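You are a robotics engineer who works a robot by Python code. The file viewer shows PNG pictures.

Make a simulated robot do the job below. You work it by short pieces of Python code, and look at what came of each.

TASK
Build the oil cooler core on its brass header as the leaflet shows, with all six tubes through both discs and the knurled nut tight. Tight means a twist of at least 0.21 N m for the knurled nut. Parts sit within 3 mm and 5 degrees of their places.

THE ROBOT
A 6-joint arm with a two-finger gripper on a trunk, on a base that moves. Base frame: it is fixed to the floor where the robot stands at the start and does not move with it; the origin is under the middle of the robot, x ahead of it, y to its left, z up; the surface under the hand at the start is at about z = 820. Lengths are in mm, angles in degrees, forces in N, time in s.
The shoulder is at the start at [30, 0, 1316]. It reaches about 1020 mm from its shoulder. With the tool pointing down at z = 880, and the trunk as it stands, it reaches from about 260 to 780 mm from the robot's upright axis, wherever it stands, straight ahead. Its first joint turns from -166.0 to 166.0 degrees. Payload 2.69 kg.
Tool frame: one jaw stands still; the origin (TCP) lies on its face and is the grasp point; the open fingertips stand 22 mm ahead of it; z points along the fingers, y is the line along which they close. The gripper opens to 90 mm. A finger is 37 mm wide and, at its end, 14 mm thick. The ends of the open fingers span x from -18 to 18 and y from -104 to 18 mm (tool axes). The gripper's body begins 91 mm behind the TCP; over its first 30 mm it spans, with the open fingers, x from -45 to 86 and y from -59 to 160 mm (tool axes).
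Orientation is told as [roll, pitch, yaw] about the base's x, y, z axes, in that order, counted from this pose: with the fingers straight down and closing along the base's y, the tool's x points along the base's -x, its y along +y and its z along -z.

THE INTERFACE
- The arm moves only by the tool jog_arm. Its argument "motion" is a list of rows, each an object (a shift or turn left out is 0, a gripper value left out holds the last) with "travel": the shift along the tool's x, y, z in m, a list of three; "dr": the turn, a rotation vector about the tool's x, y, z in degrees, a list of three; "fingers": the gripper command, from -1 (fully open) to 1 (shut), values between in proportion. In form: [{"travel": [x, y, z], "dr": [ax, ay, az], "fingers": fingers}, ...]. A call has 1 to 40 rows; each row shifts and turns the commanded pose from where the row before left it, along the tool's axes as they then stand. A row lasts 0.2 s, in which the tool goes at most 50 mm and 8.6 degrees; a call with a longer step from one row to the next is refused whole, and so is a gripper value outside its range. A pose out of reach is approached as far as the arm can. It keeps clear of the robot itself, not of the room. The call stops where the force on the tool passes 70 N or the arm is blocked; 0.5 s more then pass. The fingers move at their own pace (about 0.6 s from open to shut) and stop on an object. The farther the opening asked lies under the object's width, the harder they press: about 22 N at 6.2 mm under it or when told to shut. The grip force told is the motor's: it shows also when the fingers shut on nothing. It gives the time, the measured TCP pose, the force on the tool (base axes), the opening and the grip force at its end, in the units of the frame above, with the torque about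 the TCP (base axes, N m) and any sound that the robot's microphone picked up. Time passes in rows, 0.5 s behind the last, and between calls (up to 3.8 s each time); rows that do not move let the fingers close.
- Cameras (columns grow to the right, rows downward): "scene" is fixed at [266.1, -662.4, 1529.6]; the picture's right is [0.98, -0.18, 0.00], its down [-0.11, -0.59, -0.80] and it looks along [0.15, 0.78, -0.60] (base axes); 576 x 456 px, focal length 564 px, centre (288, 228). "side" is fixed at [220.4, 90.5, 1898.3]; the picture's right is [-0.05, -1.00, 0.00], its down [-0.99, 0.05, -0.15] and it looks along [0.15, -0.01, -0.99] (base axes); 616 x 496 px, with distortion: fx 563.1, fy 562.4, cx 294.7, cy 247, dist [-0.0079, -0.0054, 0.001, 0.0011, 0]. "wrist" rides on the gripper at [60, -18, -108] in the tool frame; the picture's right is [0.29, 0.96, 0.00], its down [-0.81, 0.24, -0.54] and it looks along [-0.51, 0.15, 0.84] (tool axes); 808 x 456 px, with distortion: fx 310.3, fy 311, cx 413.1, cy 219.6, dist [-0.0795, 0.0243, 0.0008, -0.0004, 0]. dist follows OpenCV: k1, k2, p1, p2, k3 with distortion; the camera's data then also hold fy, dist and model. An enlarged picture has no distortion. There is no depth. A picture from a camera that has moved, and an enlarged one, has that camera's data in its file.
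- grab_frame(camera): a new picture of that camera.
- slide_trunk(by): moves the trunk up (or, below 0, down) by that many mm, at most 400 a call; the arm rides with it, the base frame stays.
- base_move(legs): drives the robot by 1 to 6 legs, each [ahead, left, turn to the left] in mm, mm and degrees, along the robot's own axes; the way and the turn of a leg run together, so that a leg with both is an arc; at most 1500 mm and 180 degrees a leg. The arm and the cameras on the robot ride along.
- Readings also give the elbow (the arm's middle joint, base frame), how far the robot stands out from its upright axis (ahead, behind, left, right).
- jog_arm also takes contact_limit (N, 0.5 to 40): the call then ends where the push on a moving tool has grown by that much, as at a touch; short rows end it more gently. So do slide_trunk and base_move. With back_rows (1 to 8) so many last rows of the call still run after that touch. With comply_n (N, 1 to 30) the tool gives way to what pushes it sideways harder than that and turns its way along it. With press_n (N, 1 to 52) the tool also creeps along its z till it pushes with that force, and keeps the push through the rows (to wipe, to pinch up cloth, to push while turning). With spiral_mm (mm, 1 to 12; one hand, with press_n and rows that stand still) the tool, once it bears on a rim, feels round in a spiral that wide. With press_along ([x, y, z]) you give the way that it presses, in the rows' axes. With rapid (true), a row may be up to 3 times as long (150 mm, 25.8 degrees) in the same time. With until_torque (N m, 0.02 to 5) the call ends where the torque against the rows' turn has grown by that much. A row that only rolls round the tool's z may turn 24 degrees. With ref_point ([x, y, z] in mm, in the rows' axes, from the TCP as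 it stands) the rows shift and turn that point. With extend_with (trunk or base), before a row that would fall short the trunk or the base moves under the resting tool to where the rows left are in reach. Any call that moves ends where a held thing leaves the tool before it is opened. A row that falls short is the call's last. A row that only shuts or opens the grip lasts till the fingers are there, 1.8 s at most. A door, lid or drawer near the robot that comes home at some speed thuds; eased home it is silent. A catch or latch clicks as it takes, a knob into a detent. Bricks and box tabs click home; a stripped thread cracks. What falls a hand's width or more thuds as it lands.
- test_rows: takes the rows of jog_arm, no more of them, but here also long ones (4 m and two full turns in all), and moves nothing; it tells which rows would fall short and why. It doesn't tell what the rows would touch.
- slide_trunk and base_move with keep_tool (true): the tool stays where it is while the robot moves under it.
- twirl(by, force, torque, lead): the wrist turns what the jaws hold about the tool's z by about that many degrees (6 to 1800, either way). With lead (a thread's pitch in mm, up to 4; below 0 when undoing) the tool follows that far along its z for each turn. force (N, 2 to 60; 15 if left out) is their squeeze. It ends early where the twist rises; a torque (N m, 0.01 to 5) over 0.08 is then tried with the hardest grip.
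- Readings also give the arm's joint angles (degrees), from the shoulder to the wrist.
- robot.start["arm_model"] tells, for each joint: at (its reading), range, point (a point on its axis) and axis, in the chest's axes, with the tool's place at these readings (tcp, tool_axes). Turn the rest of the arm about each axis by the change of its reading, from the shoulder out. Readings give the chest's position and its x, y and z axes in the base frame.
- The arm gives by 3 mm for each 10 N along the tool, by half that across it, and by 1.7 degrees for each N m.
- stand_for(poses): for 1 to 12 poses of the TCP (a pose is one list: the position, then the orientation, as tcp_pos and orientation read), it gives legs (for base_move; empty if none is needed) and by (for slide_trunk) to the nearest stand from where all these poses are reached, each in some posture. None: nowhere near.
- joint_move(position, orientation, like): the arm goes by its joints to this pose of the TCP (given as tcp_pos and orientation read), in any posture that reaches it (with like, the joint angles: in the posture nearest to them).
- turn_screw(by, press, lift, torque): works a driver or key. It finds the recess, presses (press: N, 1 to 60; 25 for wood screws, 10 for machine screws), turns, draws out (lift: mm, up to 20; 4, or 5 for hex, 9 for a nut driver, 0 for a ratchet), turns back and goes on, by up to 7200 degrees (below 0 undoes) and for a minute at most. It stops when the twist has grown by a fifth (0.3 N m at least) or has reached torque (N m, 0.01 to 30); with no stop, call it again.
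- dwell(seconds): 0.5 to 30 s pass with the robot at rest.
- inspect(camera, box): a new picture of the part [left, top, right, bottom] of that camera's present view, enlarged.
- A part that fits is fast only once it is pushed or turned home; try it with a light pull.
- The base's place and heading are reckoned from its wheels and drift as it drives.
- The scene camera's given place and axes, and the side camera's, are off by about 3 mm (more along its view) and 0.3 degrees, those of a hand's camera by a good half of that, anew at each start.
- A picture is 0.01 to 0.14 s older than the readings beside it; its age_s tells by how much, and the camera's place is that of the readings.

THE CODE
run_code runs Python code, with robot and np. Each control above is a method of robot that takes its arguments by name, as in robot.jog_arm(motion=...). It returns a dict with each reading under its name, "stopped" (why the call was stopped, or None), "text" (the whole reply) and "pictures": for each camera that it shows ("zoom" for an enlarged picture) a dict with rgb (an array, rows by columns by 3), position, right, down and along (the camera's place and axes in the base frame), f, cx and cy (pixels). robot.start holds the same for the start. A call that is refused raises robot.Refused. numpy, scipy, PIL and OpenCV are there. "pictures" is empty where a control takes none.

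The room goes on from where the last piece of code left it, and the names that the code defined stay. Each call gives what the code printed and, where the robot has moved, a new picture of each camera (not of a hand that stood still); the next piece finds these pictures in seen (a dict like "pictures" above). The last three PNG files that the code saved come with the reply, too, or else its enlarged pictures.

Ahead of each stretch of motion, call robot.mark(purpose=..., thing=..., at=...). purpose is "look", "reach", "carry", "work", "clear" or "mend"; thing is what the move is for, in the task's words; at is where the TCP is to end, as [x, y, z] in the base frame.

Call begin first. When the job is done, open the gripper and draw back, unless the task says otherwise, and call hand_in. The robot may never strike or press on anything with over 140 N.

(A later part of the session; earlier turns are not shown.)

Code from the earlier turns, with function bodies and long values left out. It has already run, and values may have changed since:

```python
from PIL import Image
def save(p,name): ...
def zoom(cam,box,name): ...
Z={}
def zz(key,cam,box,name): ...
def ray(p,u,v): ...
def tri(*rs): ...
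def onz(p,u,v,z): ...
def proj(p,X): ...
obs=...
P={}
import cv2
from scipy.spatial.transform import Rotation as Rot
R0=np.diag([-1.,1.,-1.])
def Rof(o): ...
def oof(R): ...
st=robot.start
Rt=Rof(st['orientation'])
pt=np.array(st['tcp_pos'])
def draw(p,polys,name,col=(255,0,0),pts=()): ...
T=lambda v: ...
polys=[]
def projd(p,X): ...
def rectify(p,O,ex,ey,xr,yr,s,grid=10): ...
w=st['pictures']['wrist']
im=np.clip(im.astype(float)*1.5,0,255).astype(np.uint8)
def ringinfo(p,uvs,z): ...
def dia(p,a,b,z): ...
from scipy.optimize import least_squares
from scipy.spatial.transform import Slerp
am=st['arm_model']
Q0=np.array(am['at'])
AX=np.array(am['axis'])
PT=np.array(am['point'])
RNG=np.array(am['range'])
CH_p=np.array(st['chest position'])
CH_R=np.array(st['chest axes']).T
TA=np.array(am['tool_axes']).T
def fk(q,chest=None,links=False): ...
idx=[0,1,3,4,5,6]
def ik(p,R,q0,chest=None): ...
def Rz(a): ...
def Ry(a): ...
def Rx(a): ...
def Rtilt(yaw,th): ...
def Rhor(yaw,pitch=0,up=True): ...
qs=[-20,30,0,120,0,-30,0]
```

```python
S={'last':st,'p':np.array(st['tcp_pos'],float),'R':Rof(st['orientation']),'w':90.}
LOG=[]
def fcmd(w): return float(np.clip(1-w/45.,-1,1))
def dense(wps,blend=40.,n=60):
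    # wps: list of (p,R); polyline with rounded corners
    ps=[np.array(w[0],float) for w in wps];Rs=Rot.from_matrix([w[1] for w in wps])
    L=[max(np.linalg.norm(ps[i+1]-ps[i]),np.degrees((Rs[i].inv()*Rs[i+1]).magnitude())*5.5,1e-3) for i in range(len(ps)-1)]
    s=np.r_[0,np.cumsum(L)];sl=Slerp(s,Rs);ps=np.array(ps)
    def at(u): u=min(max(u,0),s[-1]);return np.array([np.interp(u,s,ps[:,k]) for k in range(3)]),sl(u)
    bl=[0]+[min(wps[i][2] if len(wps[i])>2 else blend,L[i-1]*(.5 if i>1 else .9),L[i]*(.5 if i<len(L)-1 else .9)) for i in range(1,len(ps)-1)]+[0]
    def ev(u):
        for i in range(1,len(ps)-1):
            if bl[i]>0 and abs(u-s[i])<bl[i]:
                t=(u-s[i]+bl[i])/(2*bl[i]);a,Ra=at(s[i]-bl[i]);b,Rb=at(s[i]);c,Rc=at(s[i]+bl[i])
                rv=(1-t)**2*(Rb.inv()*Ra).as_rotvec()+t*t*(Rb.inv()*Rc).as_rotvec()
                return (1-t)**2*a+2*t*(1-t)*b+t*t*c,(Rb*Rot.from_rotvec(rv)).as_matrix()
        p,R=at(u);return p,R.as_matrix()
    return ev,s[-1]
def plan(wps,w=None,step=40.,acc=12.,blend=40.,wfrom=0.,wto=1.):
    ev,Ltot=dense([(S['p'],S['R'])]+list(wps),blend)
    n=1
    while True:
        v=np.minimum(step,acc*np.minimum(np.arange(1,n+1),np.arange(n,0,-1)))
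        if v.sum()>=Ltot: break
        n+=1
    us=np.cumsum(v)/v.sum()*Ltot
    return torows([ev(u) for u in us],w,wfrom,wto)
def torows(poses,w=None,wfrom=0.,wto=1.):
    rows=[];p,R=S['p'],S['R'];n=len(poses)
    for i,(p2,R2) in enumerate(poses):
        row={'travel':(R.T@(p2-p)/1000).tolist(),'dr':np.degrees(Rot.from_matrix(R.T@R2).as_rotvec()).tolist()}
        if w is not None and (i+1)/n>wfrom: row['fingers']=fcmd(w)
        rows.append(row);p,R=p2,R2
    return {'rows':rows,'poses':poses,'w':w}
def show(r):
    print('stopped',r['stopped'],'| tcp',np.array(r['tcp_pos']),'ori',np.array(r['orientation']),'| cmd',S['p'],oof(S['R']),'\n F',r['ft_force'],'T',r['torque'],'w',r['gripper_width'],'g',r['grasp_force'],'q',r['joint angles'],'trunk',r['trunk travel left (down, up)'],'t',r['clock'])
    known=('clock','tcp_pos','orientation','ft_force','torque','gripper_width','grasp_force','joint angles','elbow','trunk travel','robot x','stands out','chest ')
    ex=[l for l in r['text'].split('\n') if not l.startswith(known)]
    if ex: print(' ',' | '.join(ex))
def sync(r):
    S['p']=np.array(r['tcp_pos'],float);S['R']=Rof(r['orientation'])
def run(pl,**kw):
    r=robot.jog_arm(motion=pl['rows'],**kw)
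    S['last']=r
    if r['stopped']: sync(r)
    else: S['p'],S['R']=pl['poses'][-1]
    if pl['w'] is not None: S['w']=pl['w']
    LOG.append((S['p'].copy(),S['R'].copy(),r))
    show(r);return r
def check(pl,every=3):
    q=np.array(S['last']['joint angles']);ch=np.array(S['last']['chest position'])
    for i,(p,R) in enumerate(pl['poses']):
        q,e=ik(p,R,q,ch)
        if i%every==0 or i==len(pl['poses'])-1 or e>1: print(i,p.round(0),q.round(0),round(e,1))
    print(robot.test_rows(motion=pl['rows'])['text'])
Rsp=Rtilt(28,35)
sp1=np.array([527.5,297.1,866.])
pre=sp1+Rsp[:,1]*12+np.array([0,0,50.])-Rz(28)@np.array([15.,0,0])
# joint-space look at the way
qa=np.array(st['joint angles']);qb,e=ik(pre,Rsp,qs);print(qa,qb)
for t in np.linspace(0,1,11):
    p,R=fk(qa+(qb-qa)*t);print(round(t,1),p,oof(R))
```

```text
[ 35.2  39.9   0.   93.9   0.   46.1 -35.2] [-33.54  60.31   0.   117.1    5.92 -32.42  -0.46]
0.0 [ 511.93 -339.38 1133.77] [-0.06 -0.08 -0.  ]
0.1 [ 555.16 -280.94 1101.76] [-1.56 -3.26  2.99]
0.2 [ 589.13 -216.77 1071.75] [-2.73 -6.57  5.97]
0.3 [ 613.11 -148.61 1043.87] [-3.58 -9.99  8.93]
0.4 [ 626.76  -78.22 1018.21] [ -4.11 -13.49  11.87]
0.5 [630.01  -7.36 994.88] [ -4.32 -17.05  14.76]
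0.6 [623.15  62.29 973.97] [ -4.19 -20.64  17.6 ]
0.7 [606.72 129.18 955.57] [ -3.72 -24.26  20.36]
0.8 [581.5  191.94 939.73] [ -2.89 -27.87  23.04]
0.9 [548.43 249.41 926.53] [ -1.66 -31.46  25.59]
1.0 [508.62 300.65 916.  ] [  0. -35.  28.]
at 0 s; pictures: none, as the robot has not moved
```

```python
def planj(pts,Rend,qseed,w=None,step=40.,acc=12.,blend=120.,wfrom=0.,rot=(0.,1.),n=None):
    # positions along rounded polyline, wrist joints interpolated evenly
    ch=np.array(S['last']['chest position'])
    qa,_=ik(S['p'],S['R'],np.array(S['last']['joint angles']),ch);qb,e=ik(np.array(pts[-1],float),Rend,qseed,ch)
    ev,Ltot=dense([(S['p'],Rend)]+[(p,Rend) for p in pts],blend)
    m=1
    while True:
        v=np.minimum(step,acc*np.minimum(np.arange(1,m+1),np.arange(m,0,-1)))
        if v.sum()>=Ltot and (n is None or m>=n): break
        m+=1
    us=np.cumsum(v)/v.sum();poses=[];q=qa.copy()
    for u in us:
        p,_=ev(u*Ltot);t=np.clip((u-rot[0])/(rot[1]-rot[0]),0,1);q[4:]=qa[4:]+(qb-qa)[4:]*t
        def f(x):
            qq=q.copy();qq[[0,1,3]]=x;return fk(qq,ch)[0]-p
        q[[0,1,3]]=least_squares(f,q[[0,1,3]]).x
        poses.append((p,Rot.from_matrix(fk(q,ch)[1]).as_matrix()))
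    poses[-1]=(np.array(pts[-1],float),Rend)
    return torows(poses,w,wfrom)
pl=planj([(585,-90,1120),(555,200,1050),pre],Rsp,qs,w=36,wfrom=0.3)
print(len(pl['rows']),max(np.linalg.norm(r['travel']) for r in pl['rows']),max(np.linalg.norm(r['dr']) for r in pl['rows']))
check(pl,2)
```

```text
21 0.039530965826226665 3.0362696703241814
0 [ 518. -330. 1129.] [ 34.  40.   0.  94.   0.  45. -35.] 0.0
2 [ 534. -273. 1127.] [ 29.  37.   0. 100.   1.  39. -32.] 0.0
4 [ 555. -197. 1124.] [ 21.  35.   0. 107.   1.  30. -28.] 0.0
6 [ 570. -121. 1118.] [ 13.  33.   0. 112.   2.  22. -24.] 0.0
8 [ 576.  -45. 1107.] [  5.  33.   0. 117.   3.  13. -21.] 0.0
10 [ 572.   32. 1091.] [ -3.  34.   0. 120.   3.   5. -17.] 0.0
12 [ 564.  108. 1071.] [-12.  36.   0. 123.   4.  -4. -13.] 0.0
14 [ 553.  176. 1042.] [-19.  41.   0. 123.   4. -12.  -9.] 0.0
16 [537. 234. 998.] [-26.  47.   0. 122.   5. -21.  -6.] 0.0
18 [518. 280. 943.] [-31.  56.   0. 119.   6. -29.  -2.] 0.0
20 [509. 301. 916.] [-34.  60.   0. 117.   6. -32.  -0.] 0.0
every row is in reach
at 0 s; pictures: scene, wrist, side
```

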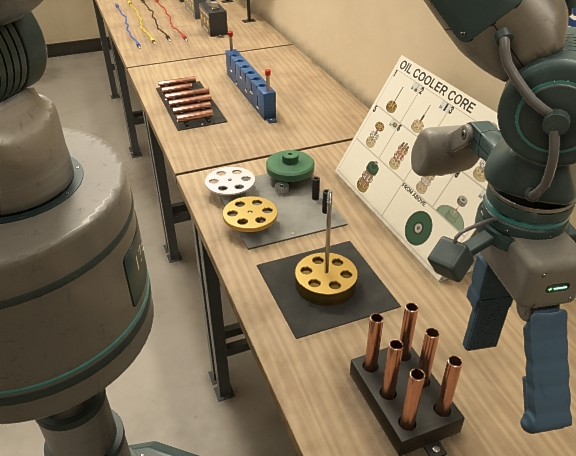

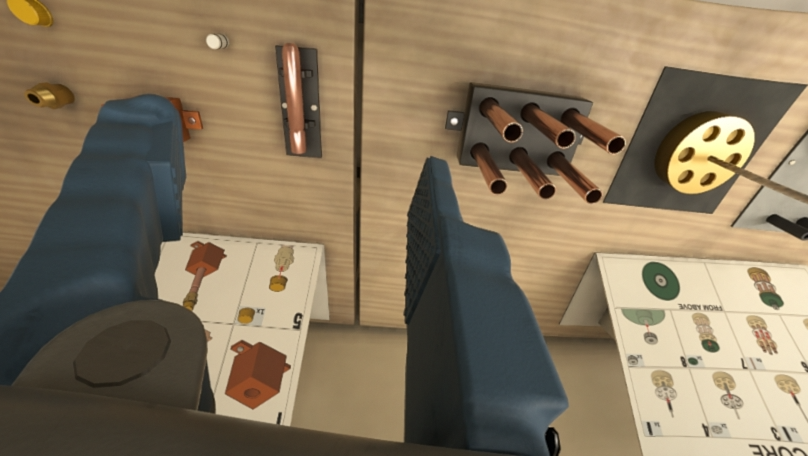

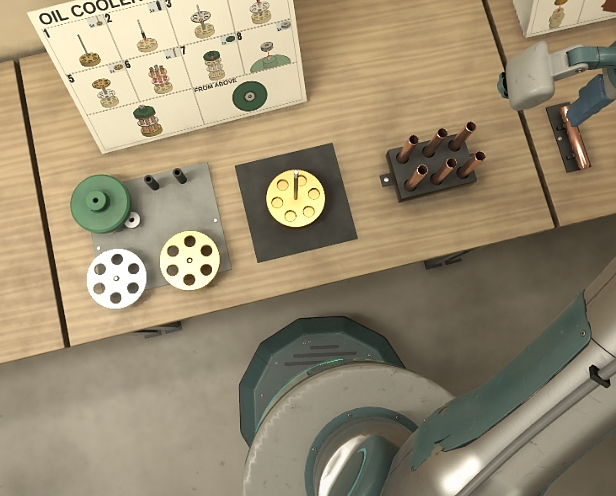

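```python
Z['wrist_tip0']=robot.inspect(camera='wrist',box=[370,140,520,260])['pictures']['zoom']
Z['scene_tip0']=robot.inspect(camera='scene',box=[445,280,541,356])['pictures']['zoom']
Z['side_tip0']=robot.inspect(camera='side',box=[530,60,616,135])['pictures']['zoom']
Z['scene_white']=robot.inspect(camera='scene',box=[195,160,291,240])['pictures']['zoom']
Z['scene_head2']=robot.inspect(camera='scene',box=[280,240,376,316])['pictures']['zoom']
robot.mark(purpose='reach',thing='first spacer',at=pre.tolist())
r=run(pl)
def camtool(r):
    w=r['pictures']['wrist'];R=Rof(r['orientation']);return R.T@(w['position']-np.array(r['tcp_pos'])),R.T@w['along']
np.set_printoptions(precision=3)
print(camtool(r),camtool(st));np.set_printoptions(precision=2)
print(r['text'])
save(Z['scene_white'],'z1.png')
```

```text
stopped None | tcp [509.3 303.4 915.2] ori [ -0.3 -35.1  28. ] | cmd [508.62 300.65 916.  ] [  0. -35.  28.] 
 F [0.1, 0.0, 0.9] T [-0.02, 0.02, -0.01] w 36.1 g 0.0 q [-33.8, 60.0, 0.0, 117.5, 6.4, -32.7, -0.8] trunk [-385.0, 155.0] t 4.7
  joints allow a turn about the tool's z of: [170.0, -170.0]
Traceback (most recent call last):
  File "code14", line 11, in <module>
    print(camtool(r),camtool(st));np.set_printoptions(precision=2)
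          ~~~~~~~^^^
  File "code14", line 9, in camtool
    w=r['pictures']['wrist'];R=Rof(r['orientation']);return R.T@(w['position']-np.array(r['tcp_pos'])),R.T@w['along']
      ~~~~~~~~~~~~~^^^^^^^^^
KeyError: 'wrist'
at 5 s; pictures: scene, wrist, side, 041_zoom.png, 042_zoom.png, 043_zoom.png
```

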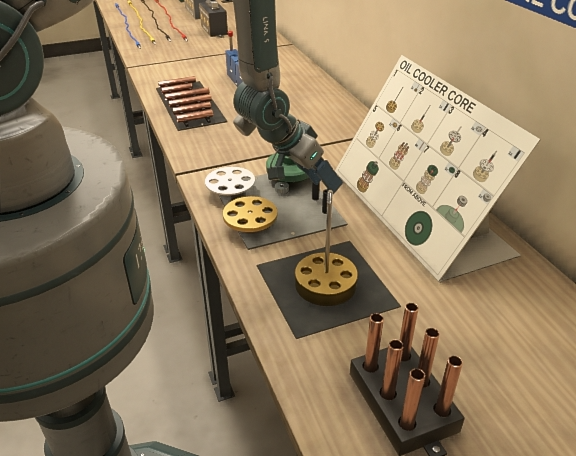

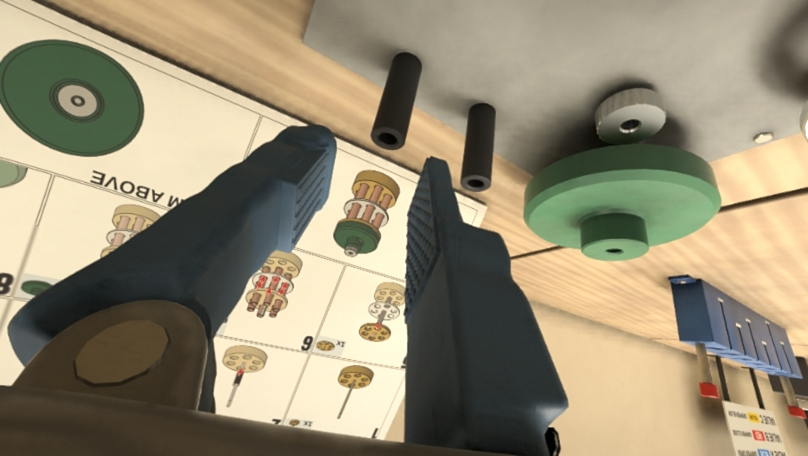

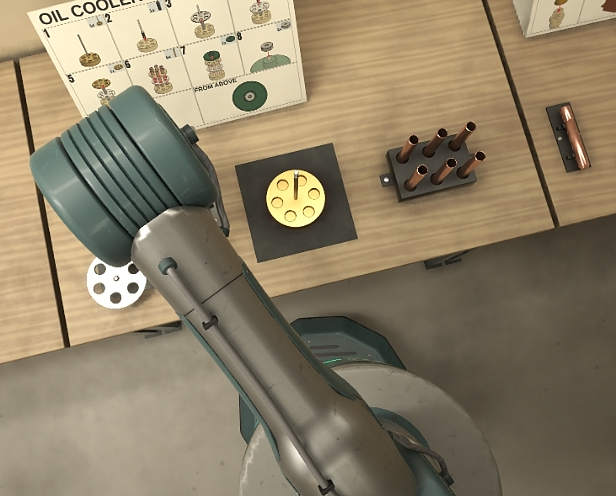

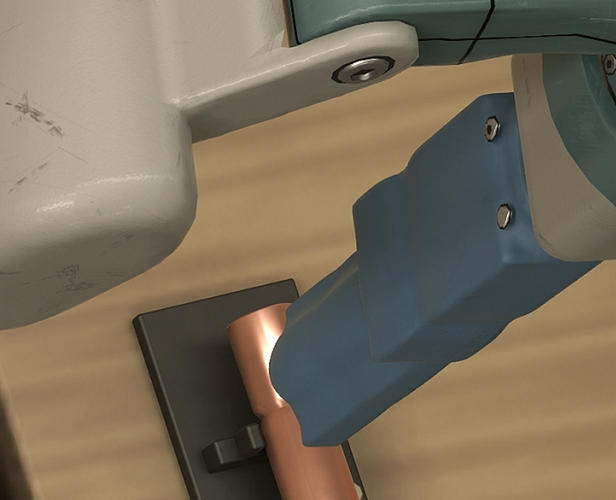

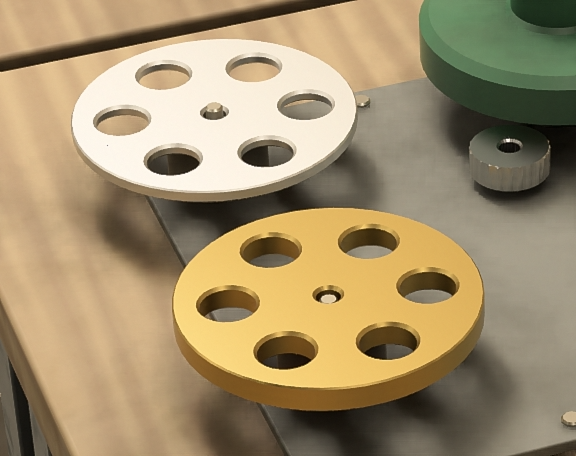

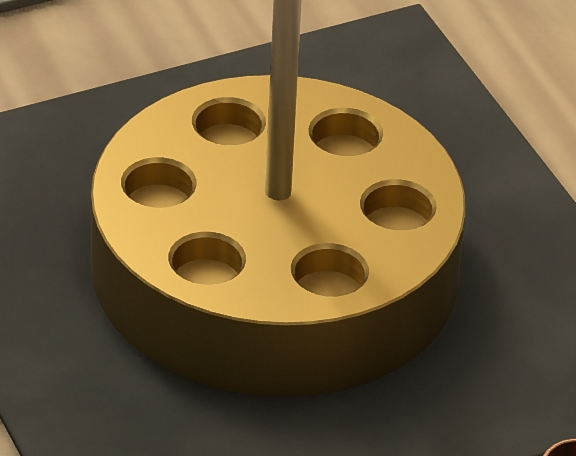

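```python
def camtool(r,w):
    R=Rof(r['orientation']);return R.T@(w['position']-np.array(r['tcp_pos'])),R.T@w['right'],R.T@w['along']
np.set_printoptions(precision=4)
print(camtool(S['last'],seen['wrist']));print(camtool(st,st['pictures']['wrist']))
g=robot.grab_frame(camera='wrist');print(g['text']);print(g['pictures']['wrist']['position'],seen['wrist']['position'])
print(S['last']['text'])
np.set_printoptions(precision=2)
Z['w1']=seen['wrist']
zz('w1_sp','wrist',[290,40,560,200],'z1.png')
zz('w1_cov','wrist',[500,80,808,270],'z2.png')
zz('scene_g1','scene',[260,130,356,220],'z3.png')
```

```text
(array([  59.663 ,  -18.5279, -109.6723]), array([ 0.2898,  0.9571, -0.0035]), array([-0.5115,  0.1579,  0.8447]))
(array([  60.1908,  -18.5092, -109.3276]), array([0.2887, 0.9575, 0.0008]), array([-0.5148,  0.1544,  0.8433]))
taken
[418.9 235.  970.7] [418.9 235.  970.7]
clock: 4.7
tcp_pos: [509.3, 303.4, 915.2]
orientation: [-0.3, -35.1, 28.0]
ft_force: [0.1, 0.0, 0.9]
torque: [-0.02, 0.02, -0.01]
gripper_width: 36.1
grasp_force: 0.0
joint angles: [-33.8, 60.0, 0.0, 117.5, 6.4, -32.7, -0.8]
elbow: [338.9, 207.0, 1483.0]
joints allow a turn about the tool's z of: [170.0, -170.0]
trunk travel left (down, up): [-385.0, 155.0]
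robot x, y, heading: [-0.5, -2.0, -0.1]
stands out: [555.0, 270.0, 433.0, 270.0]
chest position: [4.1, 0.6, 1315.4]
chest axes: [[1.0, 0.0, -0.0029], [0.0, 1.0, -0.0018], [0.0029, 0.0018, 1.0]]
at 5 s; pictures: z1.png, z2.png, z3.png
```

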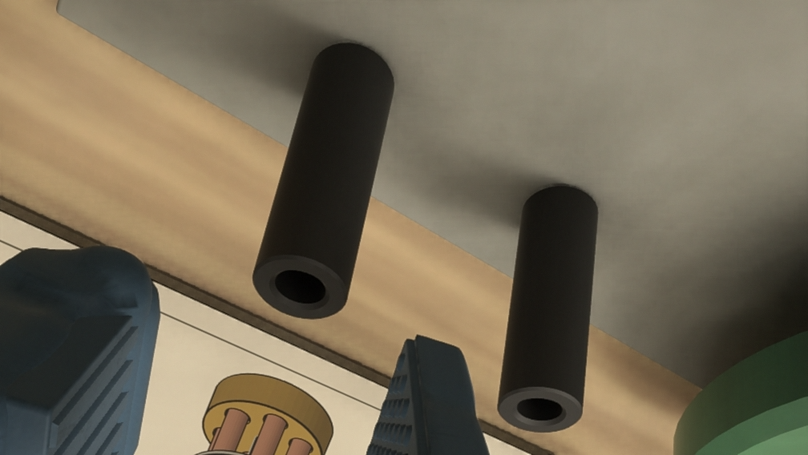

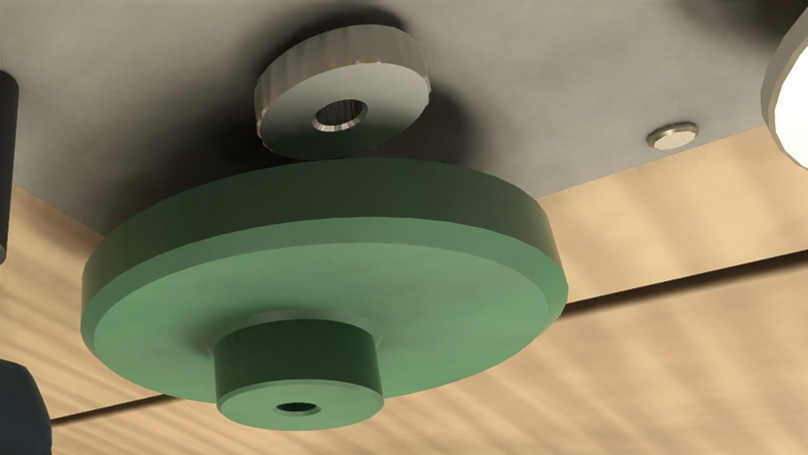

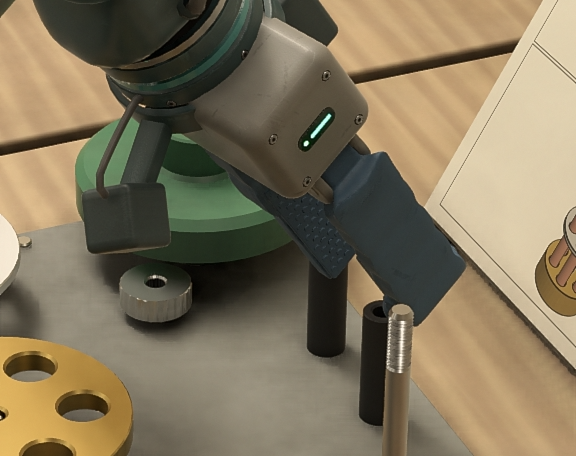

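```python
obs['sp1']['w1_sp']=(300.5,287);obs['sp2']['w1_sp']=(540.5,409.5)
obs['nut']['w1_cov']=(339,116);obs['cover']['w1_cov']=(297.5,409)
obs['screwL']={'side_white':(193.5,63.5),'w1_cov':(675.5,140),'scene_white':(363,100)}
obs['screwR']={'side_tray':(512.5,204.5),'scene_tray':(374.5,373)}
obs['trayc2']={'side_sp':(571,74),'w1_sp':(56,11),'scene_head':(347,149)}
def camkind(k): return 'scene' if k.startswith('scene') else 'side' if k.startswith('side') else 'wrist'
CAL={k:np.zeros(6) for k in('scene','side','wrist')}
def cal(p,kind,C=None):
    c=(C or CAL)[kind];M=np.array([p['right'],p['down'],p['along']]).T
    U,_,Vt=np.linalg.svd(M);M=U@Vt
    M2=M@Rot.from_rotvec(np.radians(c[3:])).as_matrix();q=dict(p)
    q['position']=np.array(p['position'])+M@c[:3];q['right'],q['down'],q['along']=M2.T
    return q
def C_(k): return cal(Z[k],camkind(k))
def BA(verbose=True):
    keys=list(obs);X0=[tri(*[ray(Z[c],*uv) for c,uv in obs[k].items()])[0] for k in keys]
    sig=np.r_[[2,2,4,.25,.25,.25]*2,[1.2,1.2,2,.14,.14,.14]]
    def f(x):
        C={'scene':x[:6],'side':x[6:12],'wrist':x[12:18]};res=list(x[:18]/sig);cc={}
        for i,k in enumerate(keys):
            X=x[18+3*i:21+3*i]
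            for c,uv in obs[k].items():
                if c not in cc: cc[c]=cal(Z[c],camkind(c),C)
                p=cc[c];d=np.linalg.norm(X-p['position'])
                s=np.hypot(0.8,0.15*p['f']/d)
                res+=list((proj(p,X)-uv)/s)
        return np.array(res)
    s=least_squares(f,np.r_[np.zeros(18),np.ravel(X0)],loss='soft_l1')
    cov=np.linalg.inv(s.jac.T@s.jac);sd=np.sqrt(np.diag(cov))
    CAL.update({'scene':s.x[:6],'side':s.x[6:12],'wrist':s.x[12:18]})
    j=18
    for i,k in enumerate(keys):
        P[k]=s.x[18+3*i:21+3*i];n=2*len(obs[k])
        if verbose: print(k,P[k],'sd',sd[18+3*i:21+3*i],'res',np.abs(s.fun[j:j+n]).max().round(1))
        j+=n
    print(CAL,sd[12:18])
BA()
def toolnow(): r=S['last'];return np.array(r['tcp_pos']),Rof(r['orientation'])
p1,R1=toolnow()
print('sp1 in tool',R1.T@(P['sp1']-p1))
# finger features
def tt(o,p,R):
    X,e=tri(*[ray(C_(c),*uv) for c,uv in o.items()]);return R.T@(X-p),e
print('fixed tip corner',tt({'w1_sp':(416,335),'scene_g1':(331,279)},p1,R1))
im=rectify(cal(Z['w1'],'wrist'),p1+R1@np.array([18,0,0]),R1[:,1],R1[:,2],(-125,45),(-100,40),5)
Image.fromarray(np.clip(im.astype(float)*1.8,0,255).astype(np.uint8)).save('z1.png')
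save(Z['wrist_tip0'],'z2.png');save(Z['scene_tip0'],'z3.png')
```

```text
rodtop [ 472.5    73.98 1027.33] sd [0.98 1.27 1.18] res 0.5
hA [479.18  38.73 853.1 ] sd [1.12 1.4  1.36] res 0.7
hB [445.18  50.39 853.25] sd [1.09 1.38 1.35] res 0.5
hC [438.24  85.71 853.32] sd [1.08 1.39 1.34] res 0.5
hD [465.31 109.45 853.33] sd [1.09 1.41 1.39] res 0.1
hE [499.39  97.78 853.12] sd [1.13 1.42 1.34] res 0.5
hF [506.4   62.21 853.33] sd [1.14 1.42 1.35] res 0.4
t1 [ 541.56 -134.92  957.91] sd [1.16 1.33 1.41] res 0.5
t2 [ 551.63 -186.07  957.89] sd [1.19 1.33 1.49] res 0.2
t3 [ 561.68 -237.09  957.83] sd [1.24 1.33 1.58] res 0.4
t4 [ 486.72 -145.68  957.97] sd [1.11 1.3  1.41] res 0.4
t5 [ 496.78 -196.68  957.69] sd [1.14 1.3  1.48] res 0.2
t6 [ 506.66 -247.74  957.94] sd [1.18 1.3  1.58] res 0.3
sp1 [525.82 293.72 878.47] sd [1.12 1.46 1.23] res 0.6
sp2 [515.19 347.72 878.62] sd [1.13 1.52 1.24] res 0.3
nut [446.98 388.6  843.14] sd [1.07 1.61 1.31] res 0.8
cover [476.11 441.54 891.53] sd [1.09 1.6  1.21] res 0.4
whiteC [334.18 414.19 855.39] sd [1.04 1.6  1.45] res 0.7
brassC [361.04 276.47 861.17] sd [1.   1.45 1.35] res 0.1
traycorner [345.86 203.   824.4 ] sd [1.03 1.51 1.44] res 0.2
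screwL [397.04 456.56 828.79] sd [1.   1.66 1.29] res 2.1
screwR [441.37 231.12 828.01] sd [1.11 1.56 1.45] res 0.1
trayc2 [560.71 244.68 825.3 ] sd [1.21 1.5  1.37] res 1.7
{'scene': array([ 1.21,  0.31,  0.43,  0.02, -0.18,  0.18]), 'side': array([ 0.47,  1.13, -0.16,  0.11,  0.13, -0.03]), 'wrist': array([ 0.12, -0.55, -0.77,  0.09,  0.06, -0.04])} [1.06 1.08 1.5  0.13 0.08 0.09]
sp1 in tool [ 12.9  -16.12  35.91]
fixed tip corner (array([16.11,  3.3 , 20.  ]), [0.16344379991646785, 0.1634437999166057])
at 5 s; pictures: z1.png, z2.png, z3.png
```

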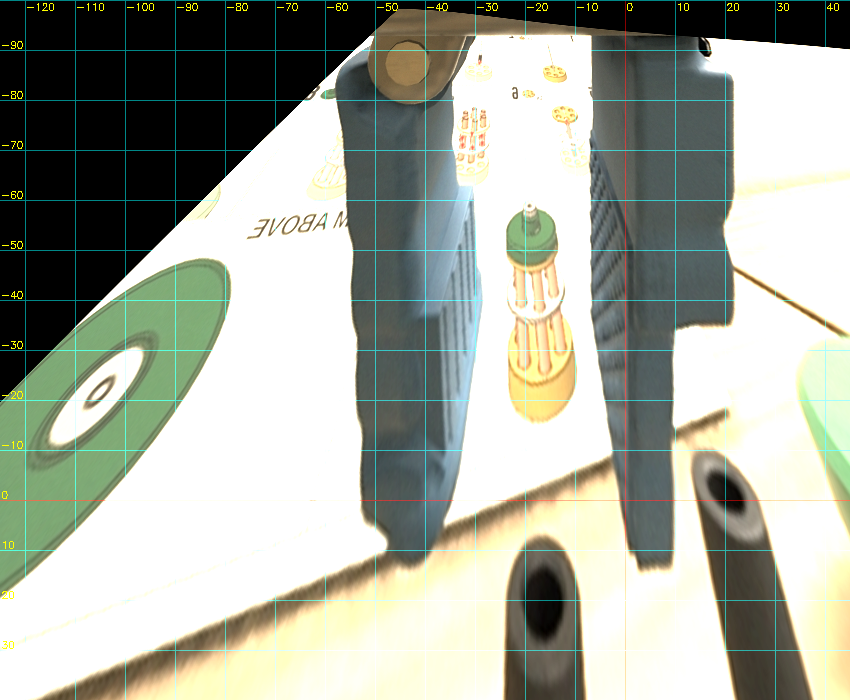

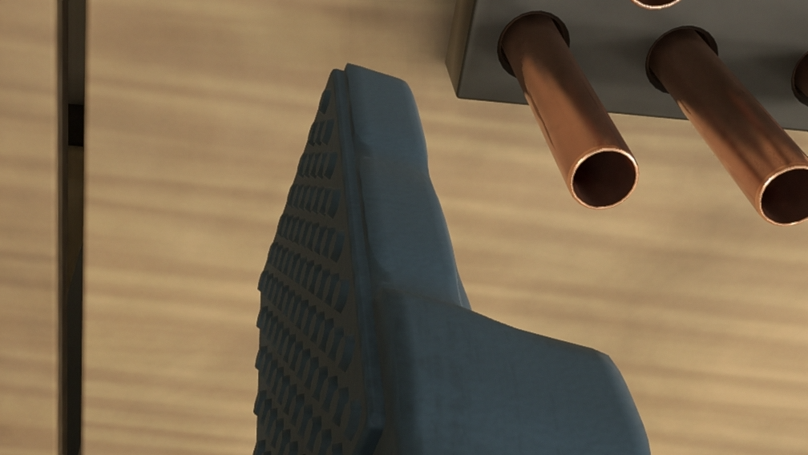

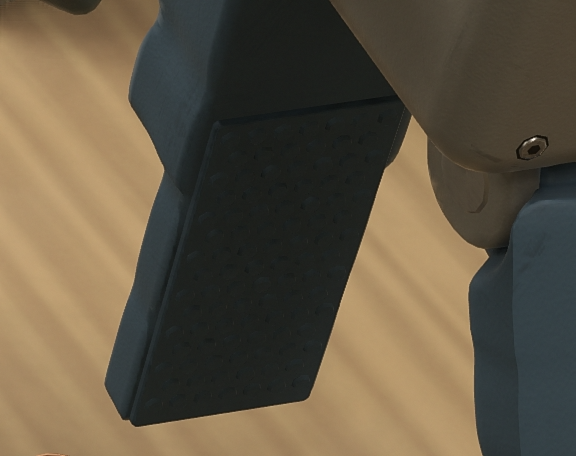

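```python
p0,R0s=np.array(st['tcp_pos']),Rof(st['orientation'])
print('pad tip +x',tt({'wrist_tip0':(336,70),'scene_tip0':(134,426)},p0,R0s))
print('pad tip -x',tt({'wrist_tip0':(261,272),'scene_tip0':(309,400)},p0,R0s))
print('pad rear +x',tt({'wrist_tip0':(371,428),'scene_tip0':(217,126)},p0,R0s))
print('outer tip +x',tt({'wrist_tip0':(406,80),'scene_tip0':(105,386),'side_tip0':(305,445)},p0,R0s))
for uv in [(134,426),(309,400),(217,126)]:
    o,d=ray(C_('scene_tip0'),*uv);o=R0s.T@(o-p0);d=R0s.T@d;print(o-d*(o[1]-0.5)/d[1])
def circ(c,r,n=np.array([0,0,1.]),m=60):
    a=np.cross(n,[1,0,0.]);a/=np.linalg.norm(a);b=np.cross(n,a);t=np.linspace(0,2*np.pi,m+1)
    return np.array(c)+r*(np.cos(t)[:,None]*a+np.sin(t)[:,None]*b)
ez=np.array([0,0,1.])
draw(C_('w1_sp'),[circ(P[k]-ez*h,r) for k in('sp1','sp2') for h,r in((0.6,8),(52,8))],'z1.png')
draw(C_('scene_sp'),[circ(P[k]-ez*h,r) for k in('sp1','sp2') for h,r in((0.6,8),(52,8))]+[circ(P['nut']-ez*h,15) for h in(0,14)]+[circ(P['cover']-ez*h,r) for h,r in((0,19),(19,19),(22,55),(38,55))],'z2.png')
draw(C_('scene_white'),[circ(P['whiteC']-ez*h,55) for h in(0,5)]+[circ(P['brassC']-ez*h,55) for h in(0,10)],'z3.png')
```

```text
pad tip +x (array([14.2 ,  2.1 , 21.44]), [0.25714964774708143, 0.2571496477470043])
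pad tip -x (array([-15.25,   1.44,  21.06]), [0.52033803259632, 0.5203380325962582])
pad rear +x (array([ 14.2 ,   2.09, -45.54]), [0.2173907119448591, 0.21739071194480022])
outer tip +x (array([15.78, 10.03, 20.28]), [0.39406541585880905, 0.2814691072321589, 0.13083177349016004])
[15.08  0.5  19.37]
[-14.96   0.5   19.63]
[ 15.51   0.5  -47.13]
at 5 s; pictures: z1.png, z2.png, z3.png
```

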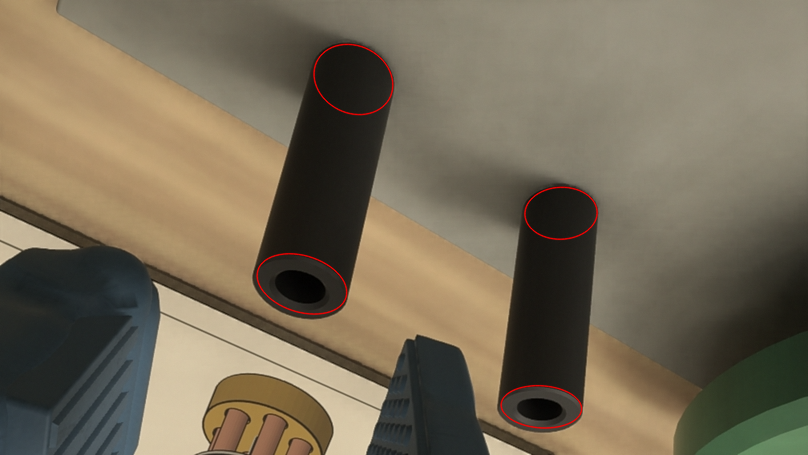

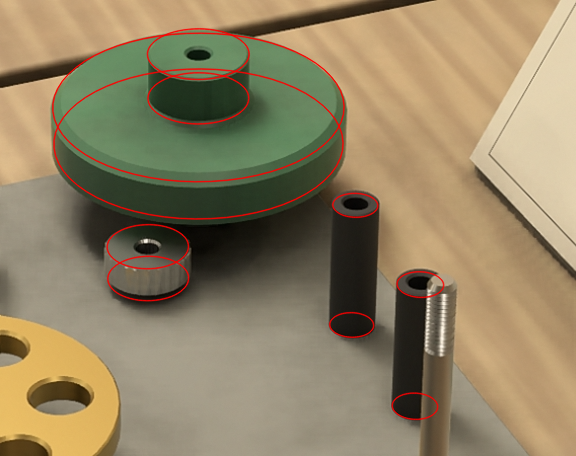

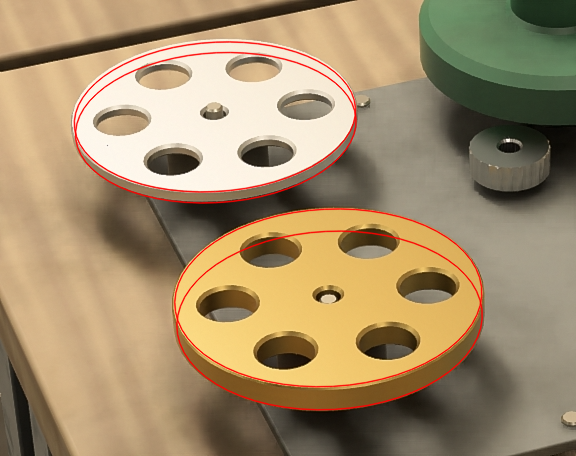

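```python
CT=[]
def addct(r,w):
    R=Rof(r['orientation']);M=np.array([w['right'],w['down'],w['along']]).T
    CT.append((M.T@(np.array(r['tcp_pos'])-w['position']),Rot.from_matrix(M.T@R)))
addct(st,st['pictures']['wrist']);addct(S['last'],Z['w1'])
def toolof(w):
    M=Rot.from_matrix(np.array([w['right'],w['down'],w['along']]).T).as_matrix()
    return w['position']+M@np.mean([c[0] for c in CT],0),M@Rot.concatenate([c[1] for c in CT]).mean().as_matrix()
def here(add=True,setS=True):
    w=robot.grab_frame(camera='wrist')['pictures']['wrist']
    if add and S.get('added') is not S['last']: addct(S['last'],w);S['added']=S['last']
    p,R=toolof(w)
    if setS: S['p'],S['R']=p,R
    return p,R
def grip(w,n=1):
    return run(torows([(S['p'],S['R'])]*n,w))
p,R=here()
tg=P['sp1']-Rsp@np.array([-9,-8.1,-8.])
mid=tg+Rsp[:,1]*3.5+ez*6
robot.mark(purpose='reach',thing='first spacer',at=tg.tolist())
r=run(plan([(mid,Rsp,6),(tg,Rsp)],step=16,acc=5))
p,R=here();print(p-tg,oof(R),R.T@(P['sp1']-p))
zz('w2_sp','wrist',[270,90,540,330],'z1.png')
```

```text
stopped None | tcp [516.8 298.9 868.6] ori [  0. -35.  28.] | cmd [519.56 299.56 866.76] [  0. -35.  28.] 
 F [-0.2, 0.0, -0.6] T [0.0, -0.02, -0.01] w 36.1 g 0.0 q [-32.5, 66.8, 0.0, 112.8, 4.6, -34.8, -0.1] trunk [-385.0, 155.0] t 7.0
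  joints allow a turn about the tool's z of: [170.0, -170.0]
[-2.44 -1.45  1.56] [ -0.01 -35.06  27.89] [-10.44  -7.96  -5.07]
at 7 s; pictures: scene, wrist, side, z1.png
```

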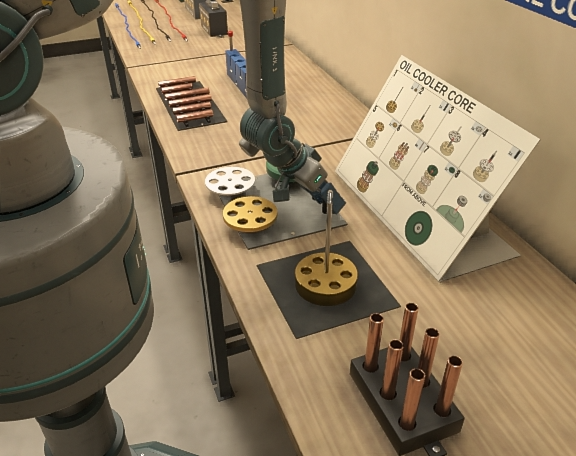

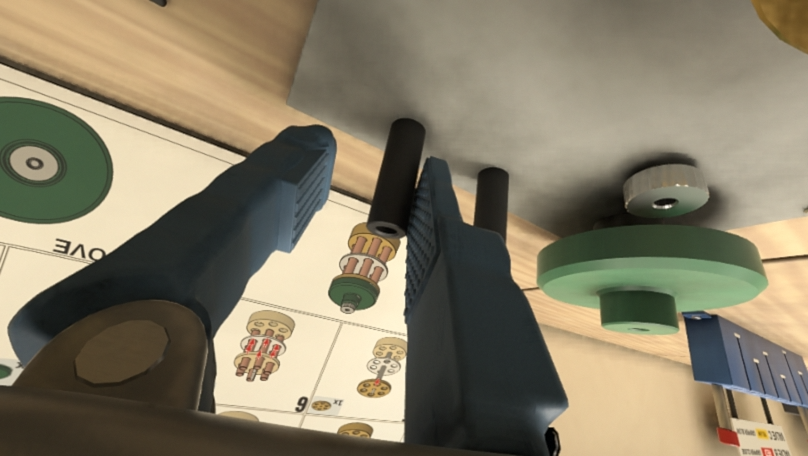

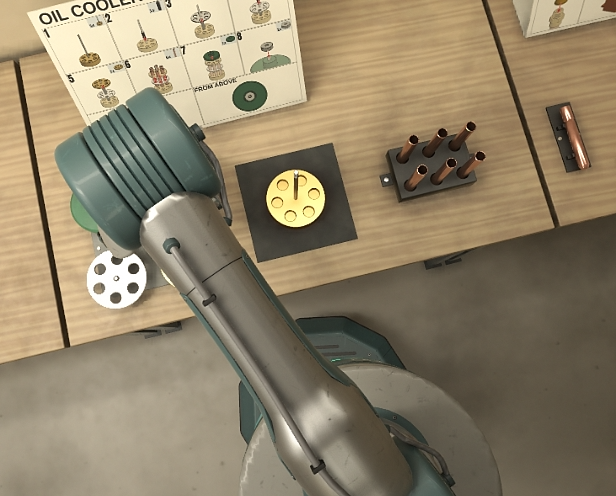

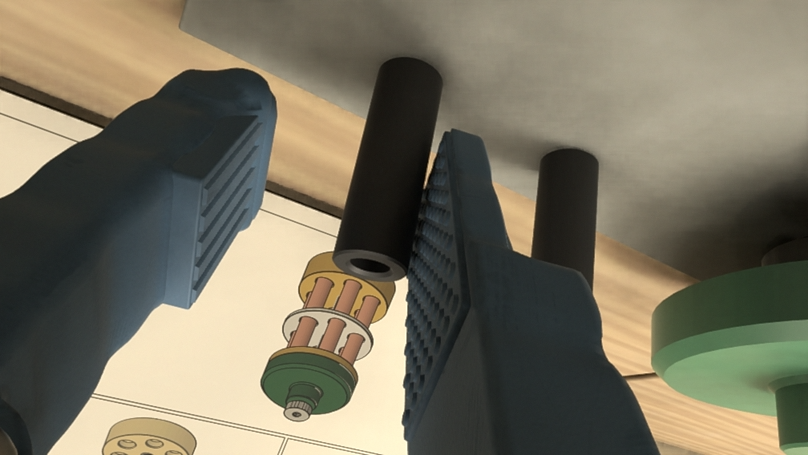

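```python
p,R=toolof(seen['wrist']);print(p-tg,oof(R))
def ontool(key,uv,axis,val,p,R):
    o,d=ray(C_(key),*uv);o=R.T@(o-p);d=R.T@d;return o+d*(val-o[axis])/d[axis]
p2,R2=toolof(Z['w2_sp'])
for uv,x in [((258,116),14.5),((203,180),14.5),((191,308),-15),((249,230),-15),((245,69),15),((276,100),14),((190,70),15)]:
    print(uv,ontool('w2_sp',uv,0,x,p2,R2))
obs['sp1']['w2_sp']=(370,265)
BA(False);print(P['sp1'],R2.T@(P['sp1']-p2))
```

```text
[-2.44 -1.45  1.56] [ -0.01 -35.06  27.89]
(258, 116) [ 14.5  -37.86  -0.29]
(203, 180) [ 14.5  -39.28 -30.03]
(191, 308) [-15.   -39.89 -26.01]
(249, 230) [-15.   -36.6    3.87]
(245, 69) [ 15.   -46.32  22.77]
(276, 100) [ 14.   -36.79  12.01]
(190, 70) [ 15.   -55.25  12.46]
{'scene': array([ 1.19,  0.18,  0.43,  0.01, -0.18,  0.18]), 'side': array([ 0.53,  1.2 , -0.16,  0.11,  0.14, -0.04]), 'wrist': array([ 0.23, -0.49, -1.07,  0.1 ,  0.05, -0.05])} [1.08 1.06 1.54 0.13 0.08 0.09]
[525.69 293.53 878.53] [-10.3   -8.06  -5.24]
at 7 s; pictures: none, as the robot has not moved
```

```python
p,R=here()
p2=p+R[:,2]*3
pl=torows([(p2,R),(p2,R),(p2,R)],0,wfrom=0.7)
r=run(pl)
p,R=here();print(p,oof(R),R.T@(P['sp1']-p))
zz('w3_sp','wrist',[270,90,540,330],'z1.png')
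zz('scene_g3','scene',[270,150,366,230],'z2.png')
Z['w3']=robot.grab_frame(camera='wrist')['pictures']['wrist']
im=rectify(cal(Z['w3'],'wrist'),p+R@np.array([15.5,0,0]),R[:,1],R[:,2],(-85,45),(-100,40),6)
Image.fromarray(np.clip(im.astype(float)*1.8,0,255).astype(np.uint8)).save('z3.png')
```

```text
stopped None | tcp [519.3 297.7 866.1] ori [  0.  -34.9  28.1] | cmd [518.64 298.92 865.87] [ -0.01 -35.06  27.89] 
 F [1.1, -1.7, 0.4] T [-0.03, -0.02, 0.0] w 15.6 g 21.7 q [-32.6, 67.2, 0.0, 112.1, 4.9, -34.5, -0.3] trunk [-385.0, 155.0] t 8.1
  mean force: [0.38, -0.78, -0.12] | joints allow a turn about the tool's z of: [170.0, -170.0]
[519.4  299.43 866.57] [ -0.16 -34.91  28.04] [-9.11 -8.19 -8.2 ]
at 8 s; pictures: scene, wrist, side, z1.png, z2.png, z3.png
```

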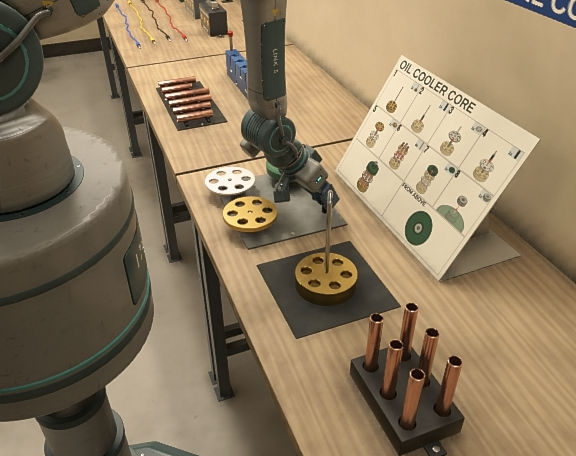

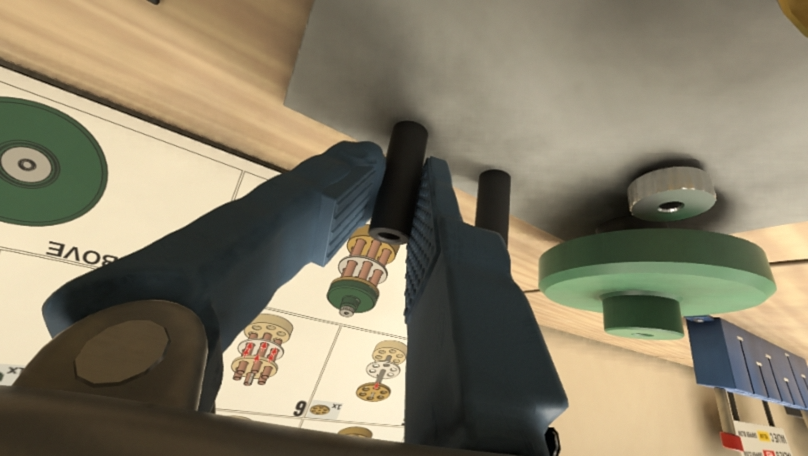

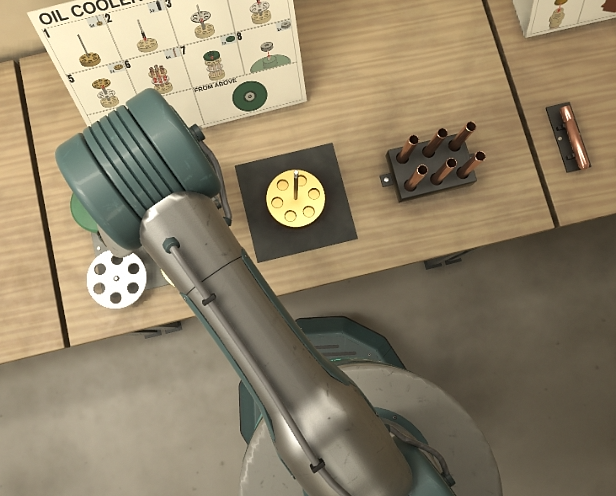

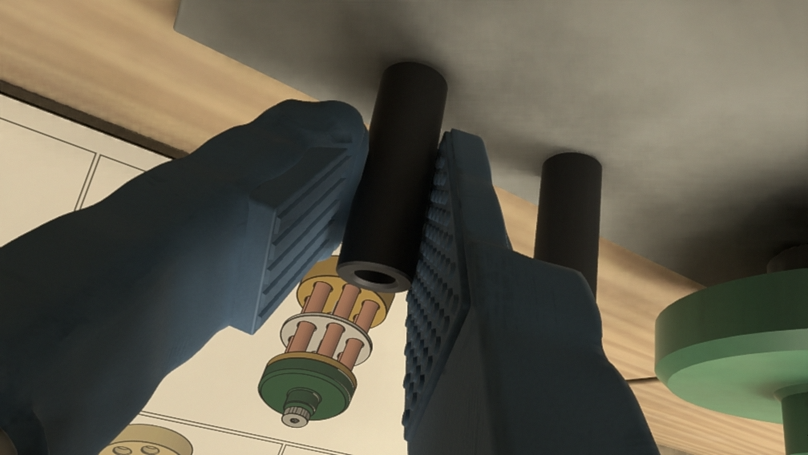

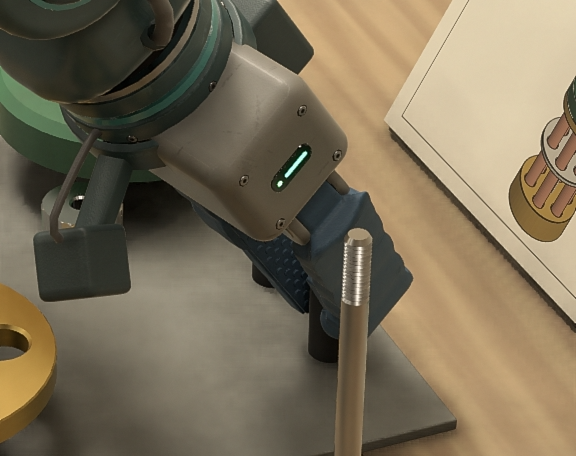

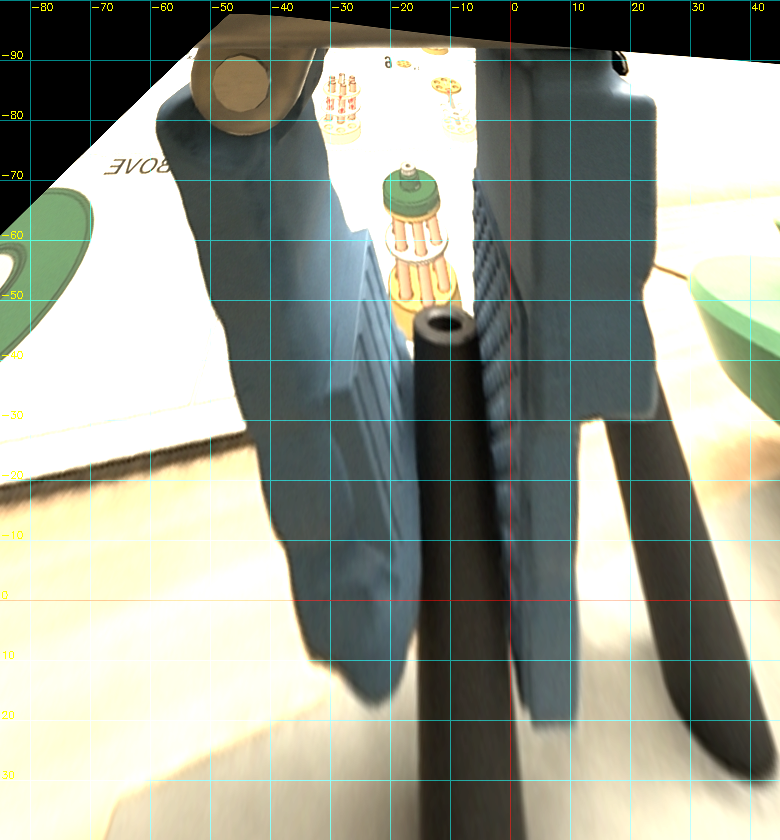

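```python
p,R=here()
H={'top':R.T@(P['sp1']-p),'ax':R.T@ez}
Rpl=Rz(12)@R
tg=P['rodtop']+ez*(52.5+7)-Rpl@H['top']
robot.mark(purpose='carry',thing='first spacer',at=tg.tolist())
pl=plan([(p+ez*90,R,45),(tg+np.array([15,70,28.]),Rz(10)@R,50),(tg,Rpl)],step=38,acc=8)
r=run(pl)
p,R=here();print(p-tg,oof(R),p+R@H['top']-R@H['ax']*52.5-P['rodtop'],R@H['ax'])
zz('w4_sp','wrist',[320,60,500,260],'z1.png')
zz('scene_g4','scene',[285,140,381,216],'z2.png')
zz('side_g4','side',[250,130,342,210],'z3.png')
```

```text
stopped None | tcp [ 466.4   76.2 1073.4] ori [ -0.1 -35.1  40.1] | cmd [ 464.98   78.33 1075.  ] [ -0.16 -34.91  40.04] 
 F [-0.4, 0.5, 0.5] T [-0.01, 0.0, -0.02] w 15.6 g 21.9 q [2.1, 32.3, 0.0, 141.7, -48.8, -31.0, 7.7] trunk [-385.0, 155.0] t 12.0
  joints allow a turn about the tool's z of: [160.0, -180.0]
[ 1.87 -1.5  -1.76] [ -0.05 -35.16  40.29] [ 1.99 -1.3   5.24] [-0. -0.  1.]
at 12 s; pictures: scene, wrist, side, z1.png, z2.png, z3.png
```

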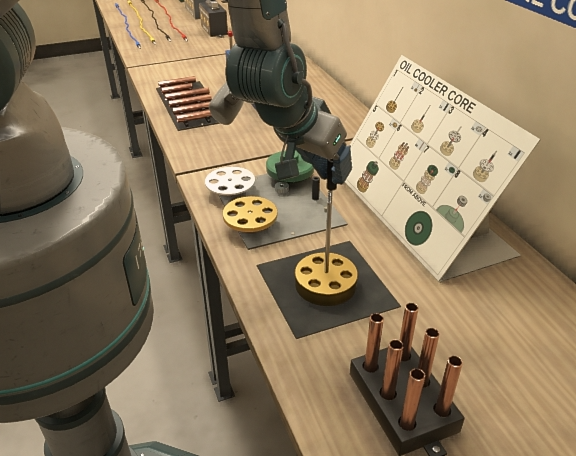

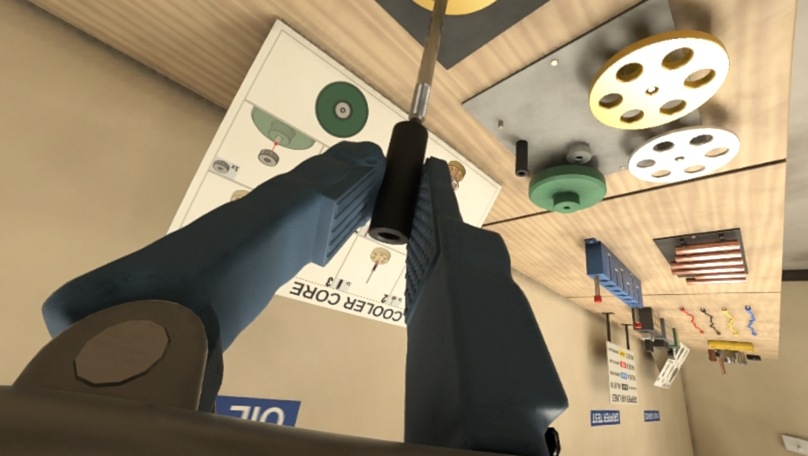

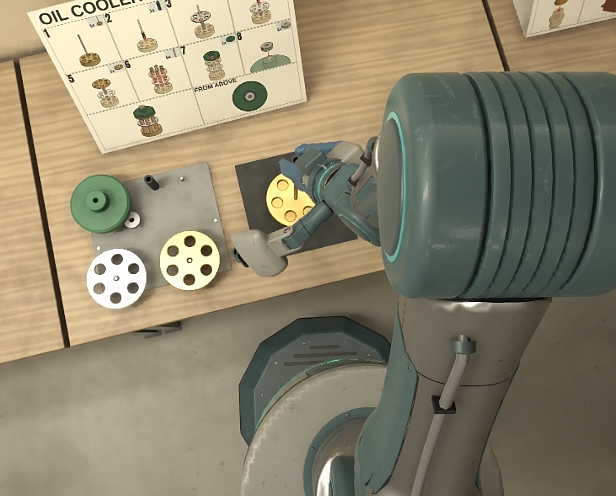

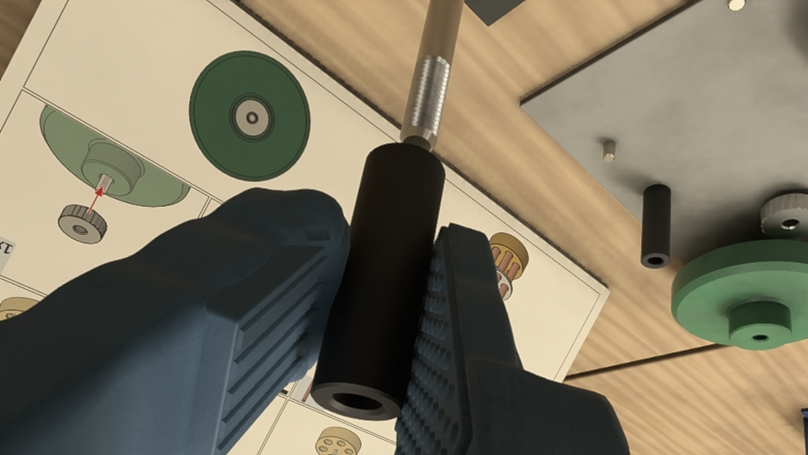

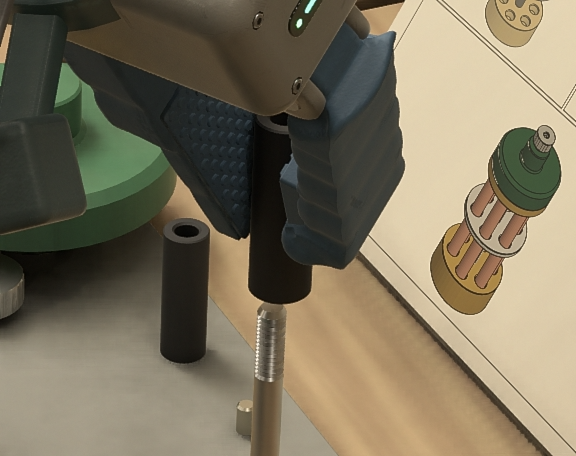

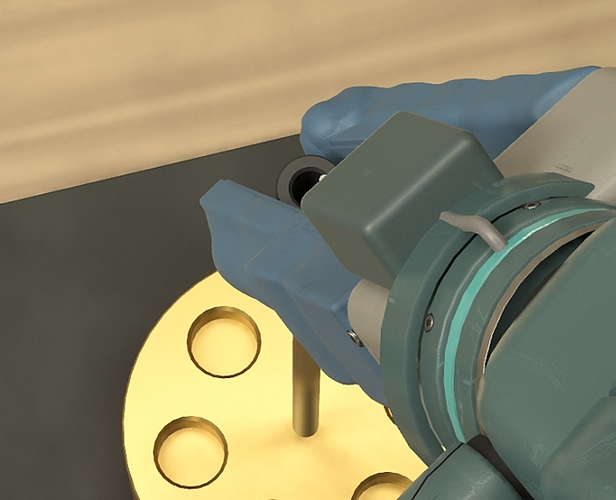

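```python
top=p+R@H['top'];ax=R@H['ax']
polys=[circ(top,8.25),circ(top-ax*52,8.25),circ(P['rodtop']-ez*2,4),circ(P['rodtop']-ez*24,4),circ(P['rodtop']-ez*45,4)]
draw(C_('w4_sp'),polys,'z1.png');draw(C_('scene_g4'),polys,'z2.png')
zz('w4_tray','wrist',[510,20,760,220],'z3.png')
Z['w4_head']=robot.inspect(camera='wrist',box=[370,0,530,90])['pictures']['zoom']
Z['side_g4b']=robot.inspect(camera='side',box=[225,135,395,290])['pictures']['zoom']
Z['scene_g4b']=robot.inspect(camera='scene',box=[200,20,380,195])['pictures']['zoom']
p4,R4=p,R
print(tri(ray(C_('w4_sp'),357,402),ray(C_('side_g4'),309,187))[0]-top)
```

```text
[-0.38  1.63  1.71]
at 12 s; pictures: z1.png, z2.png, z3.png
```

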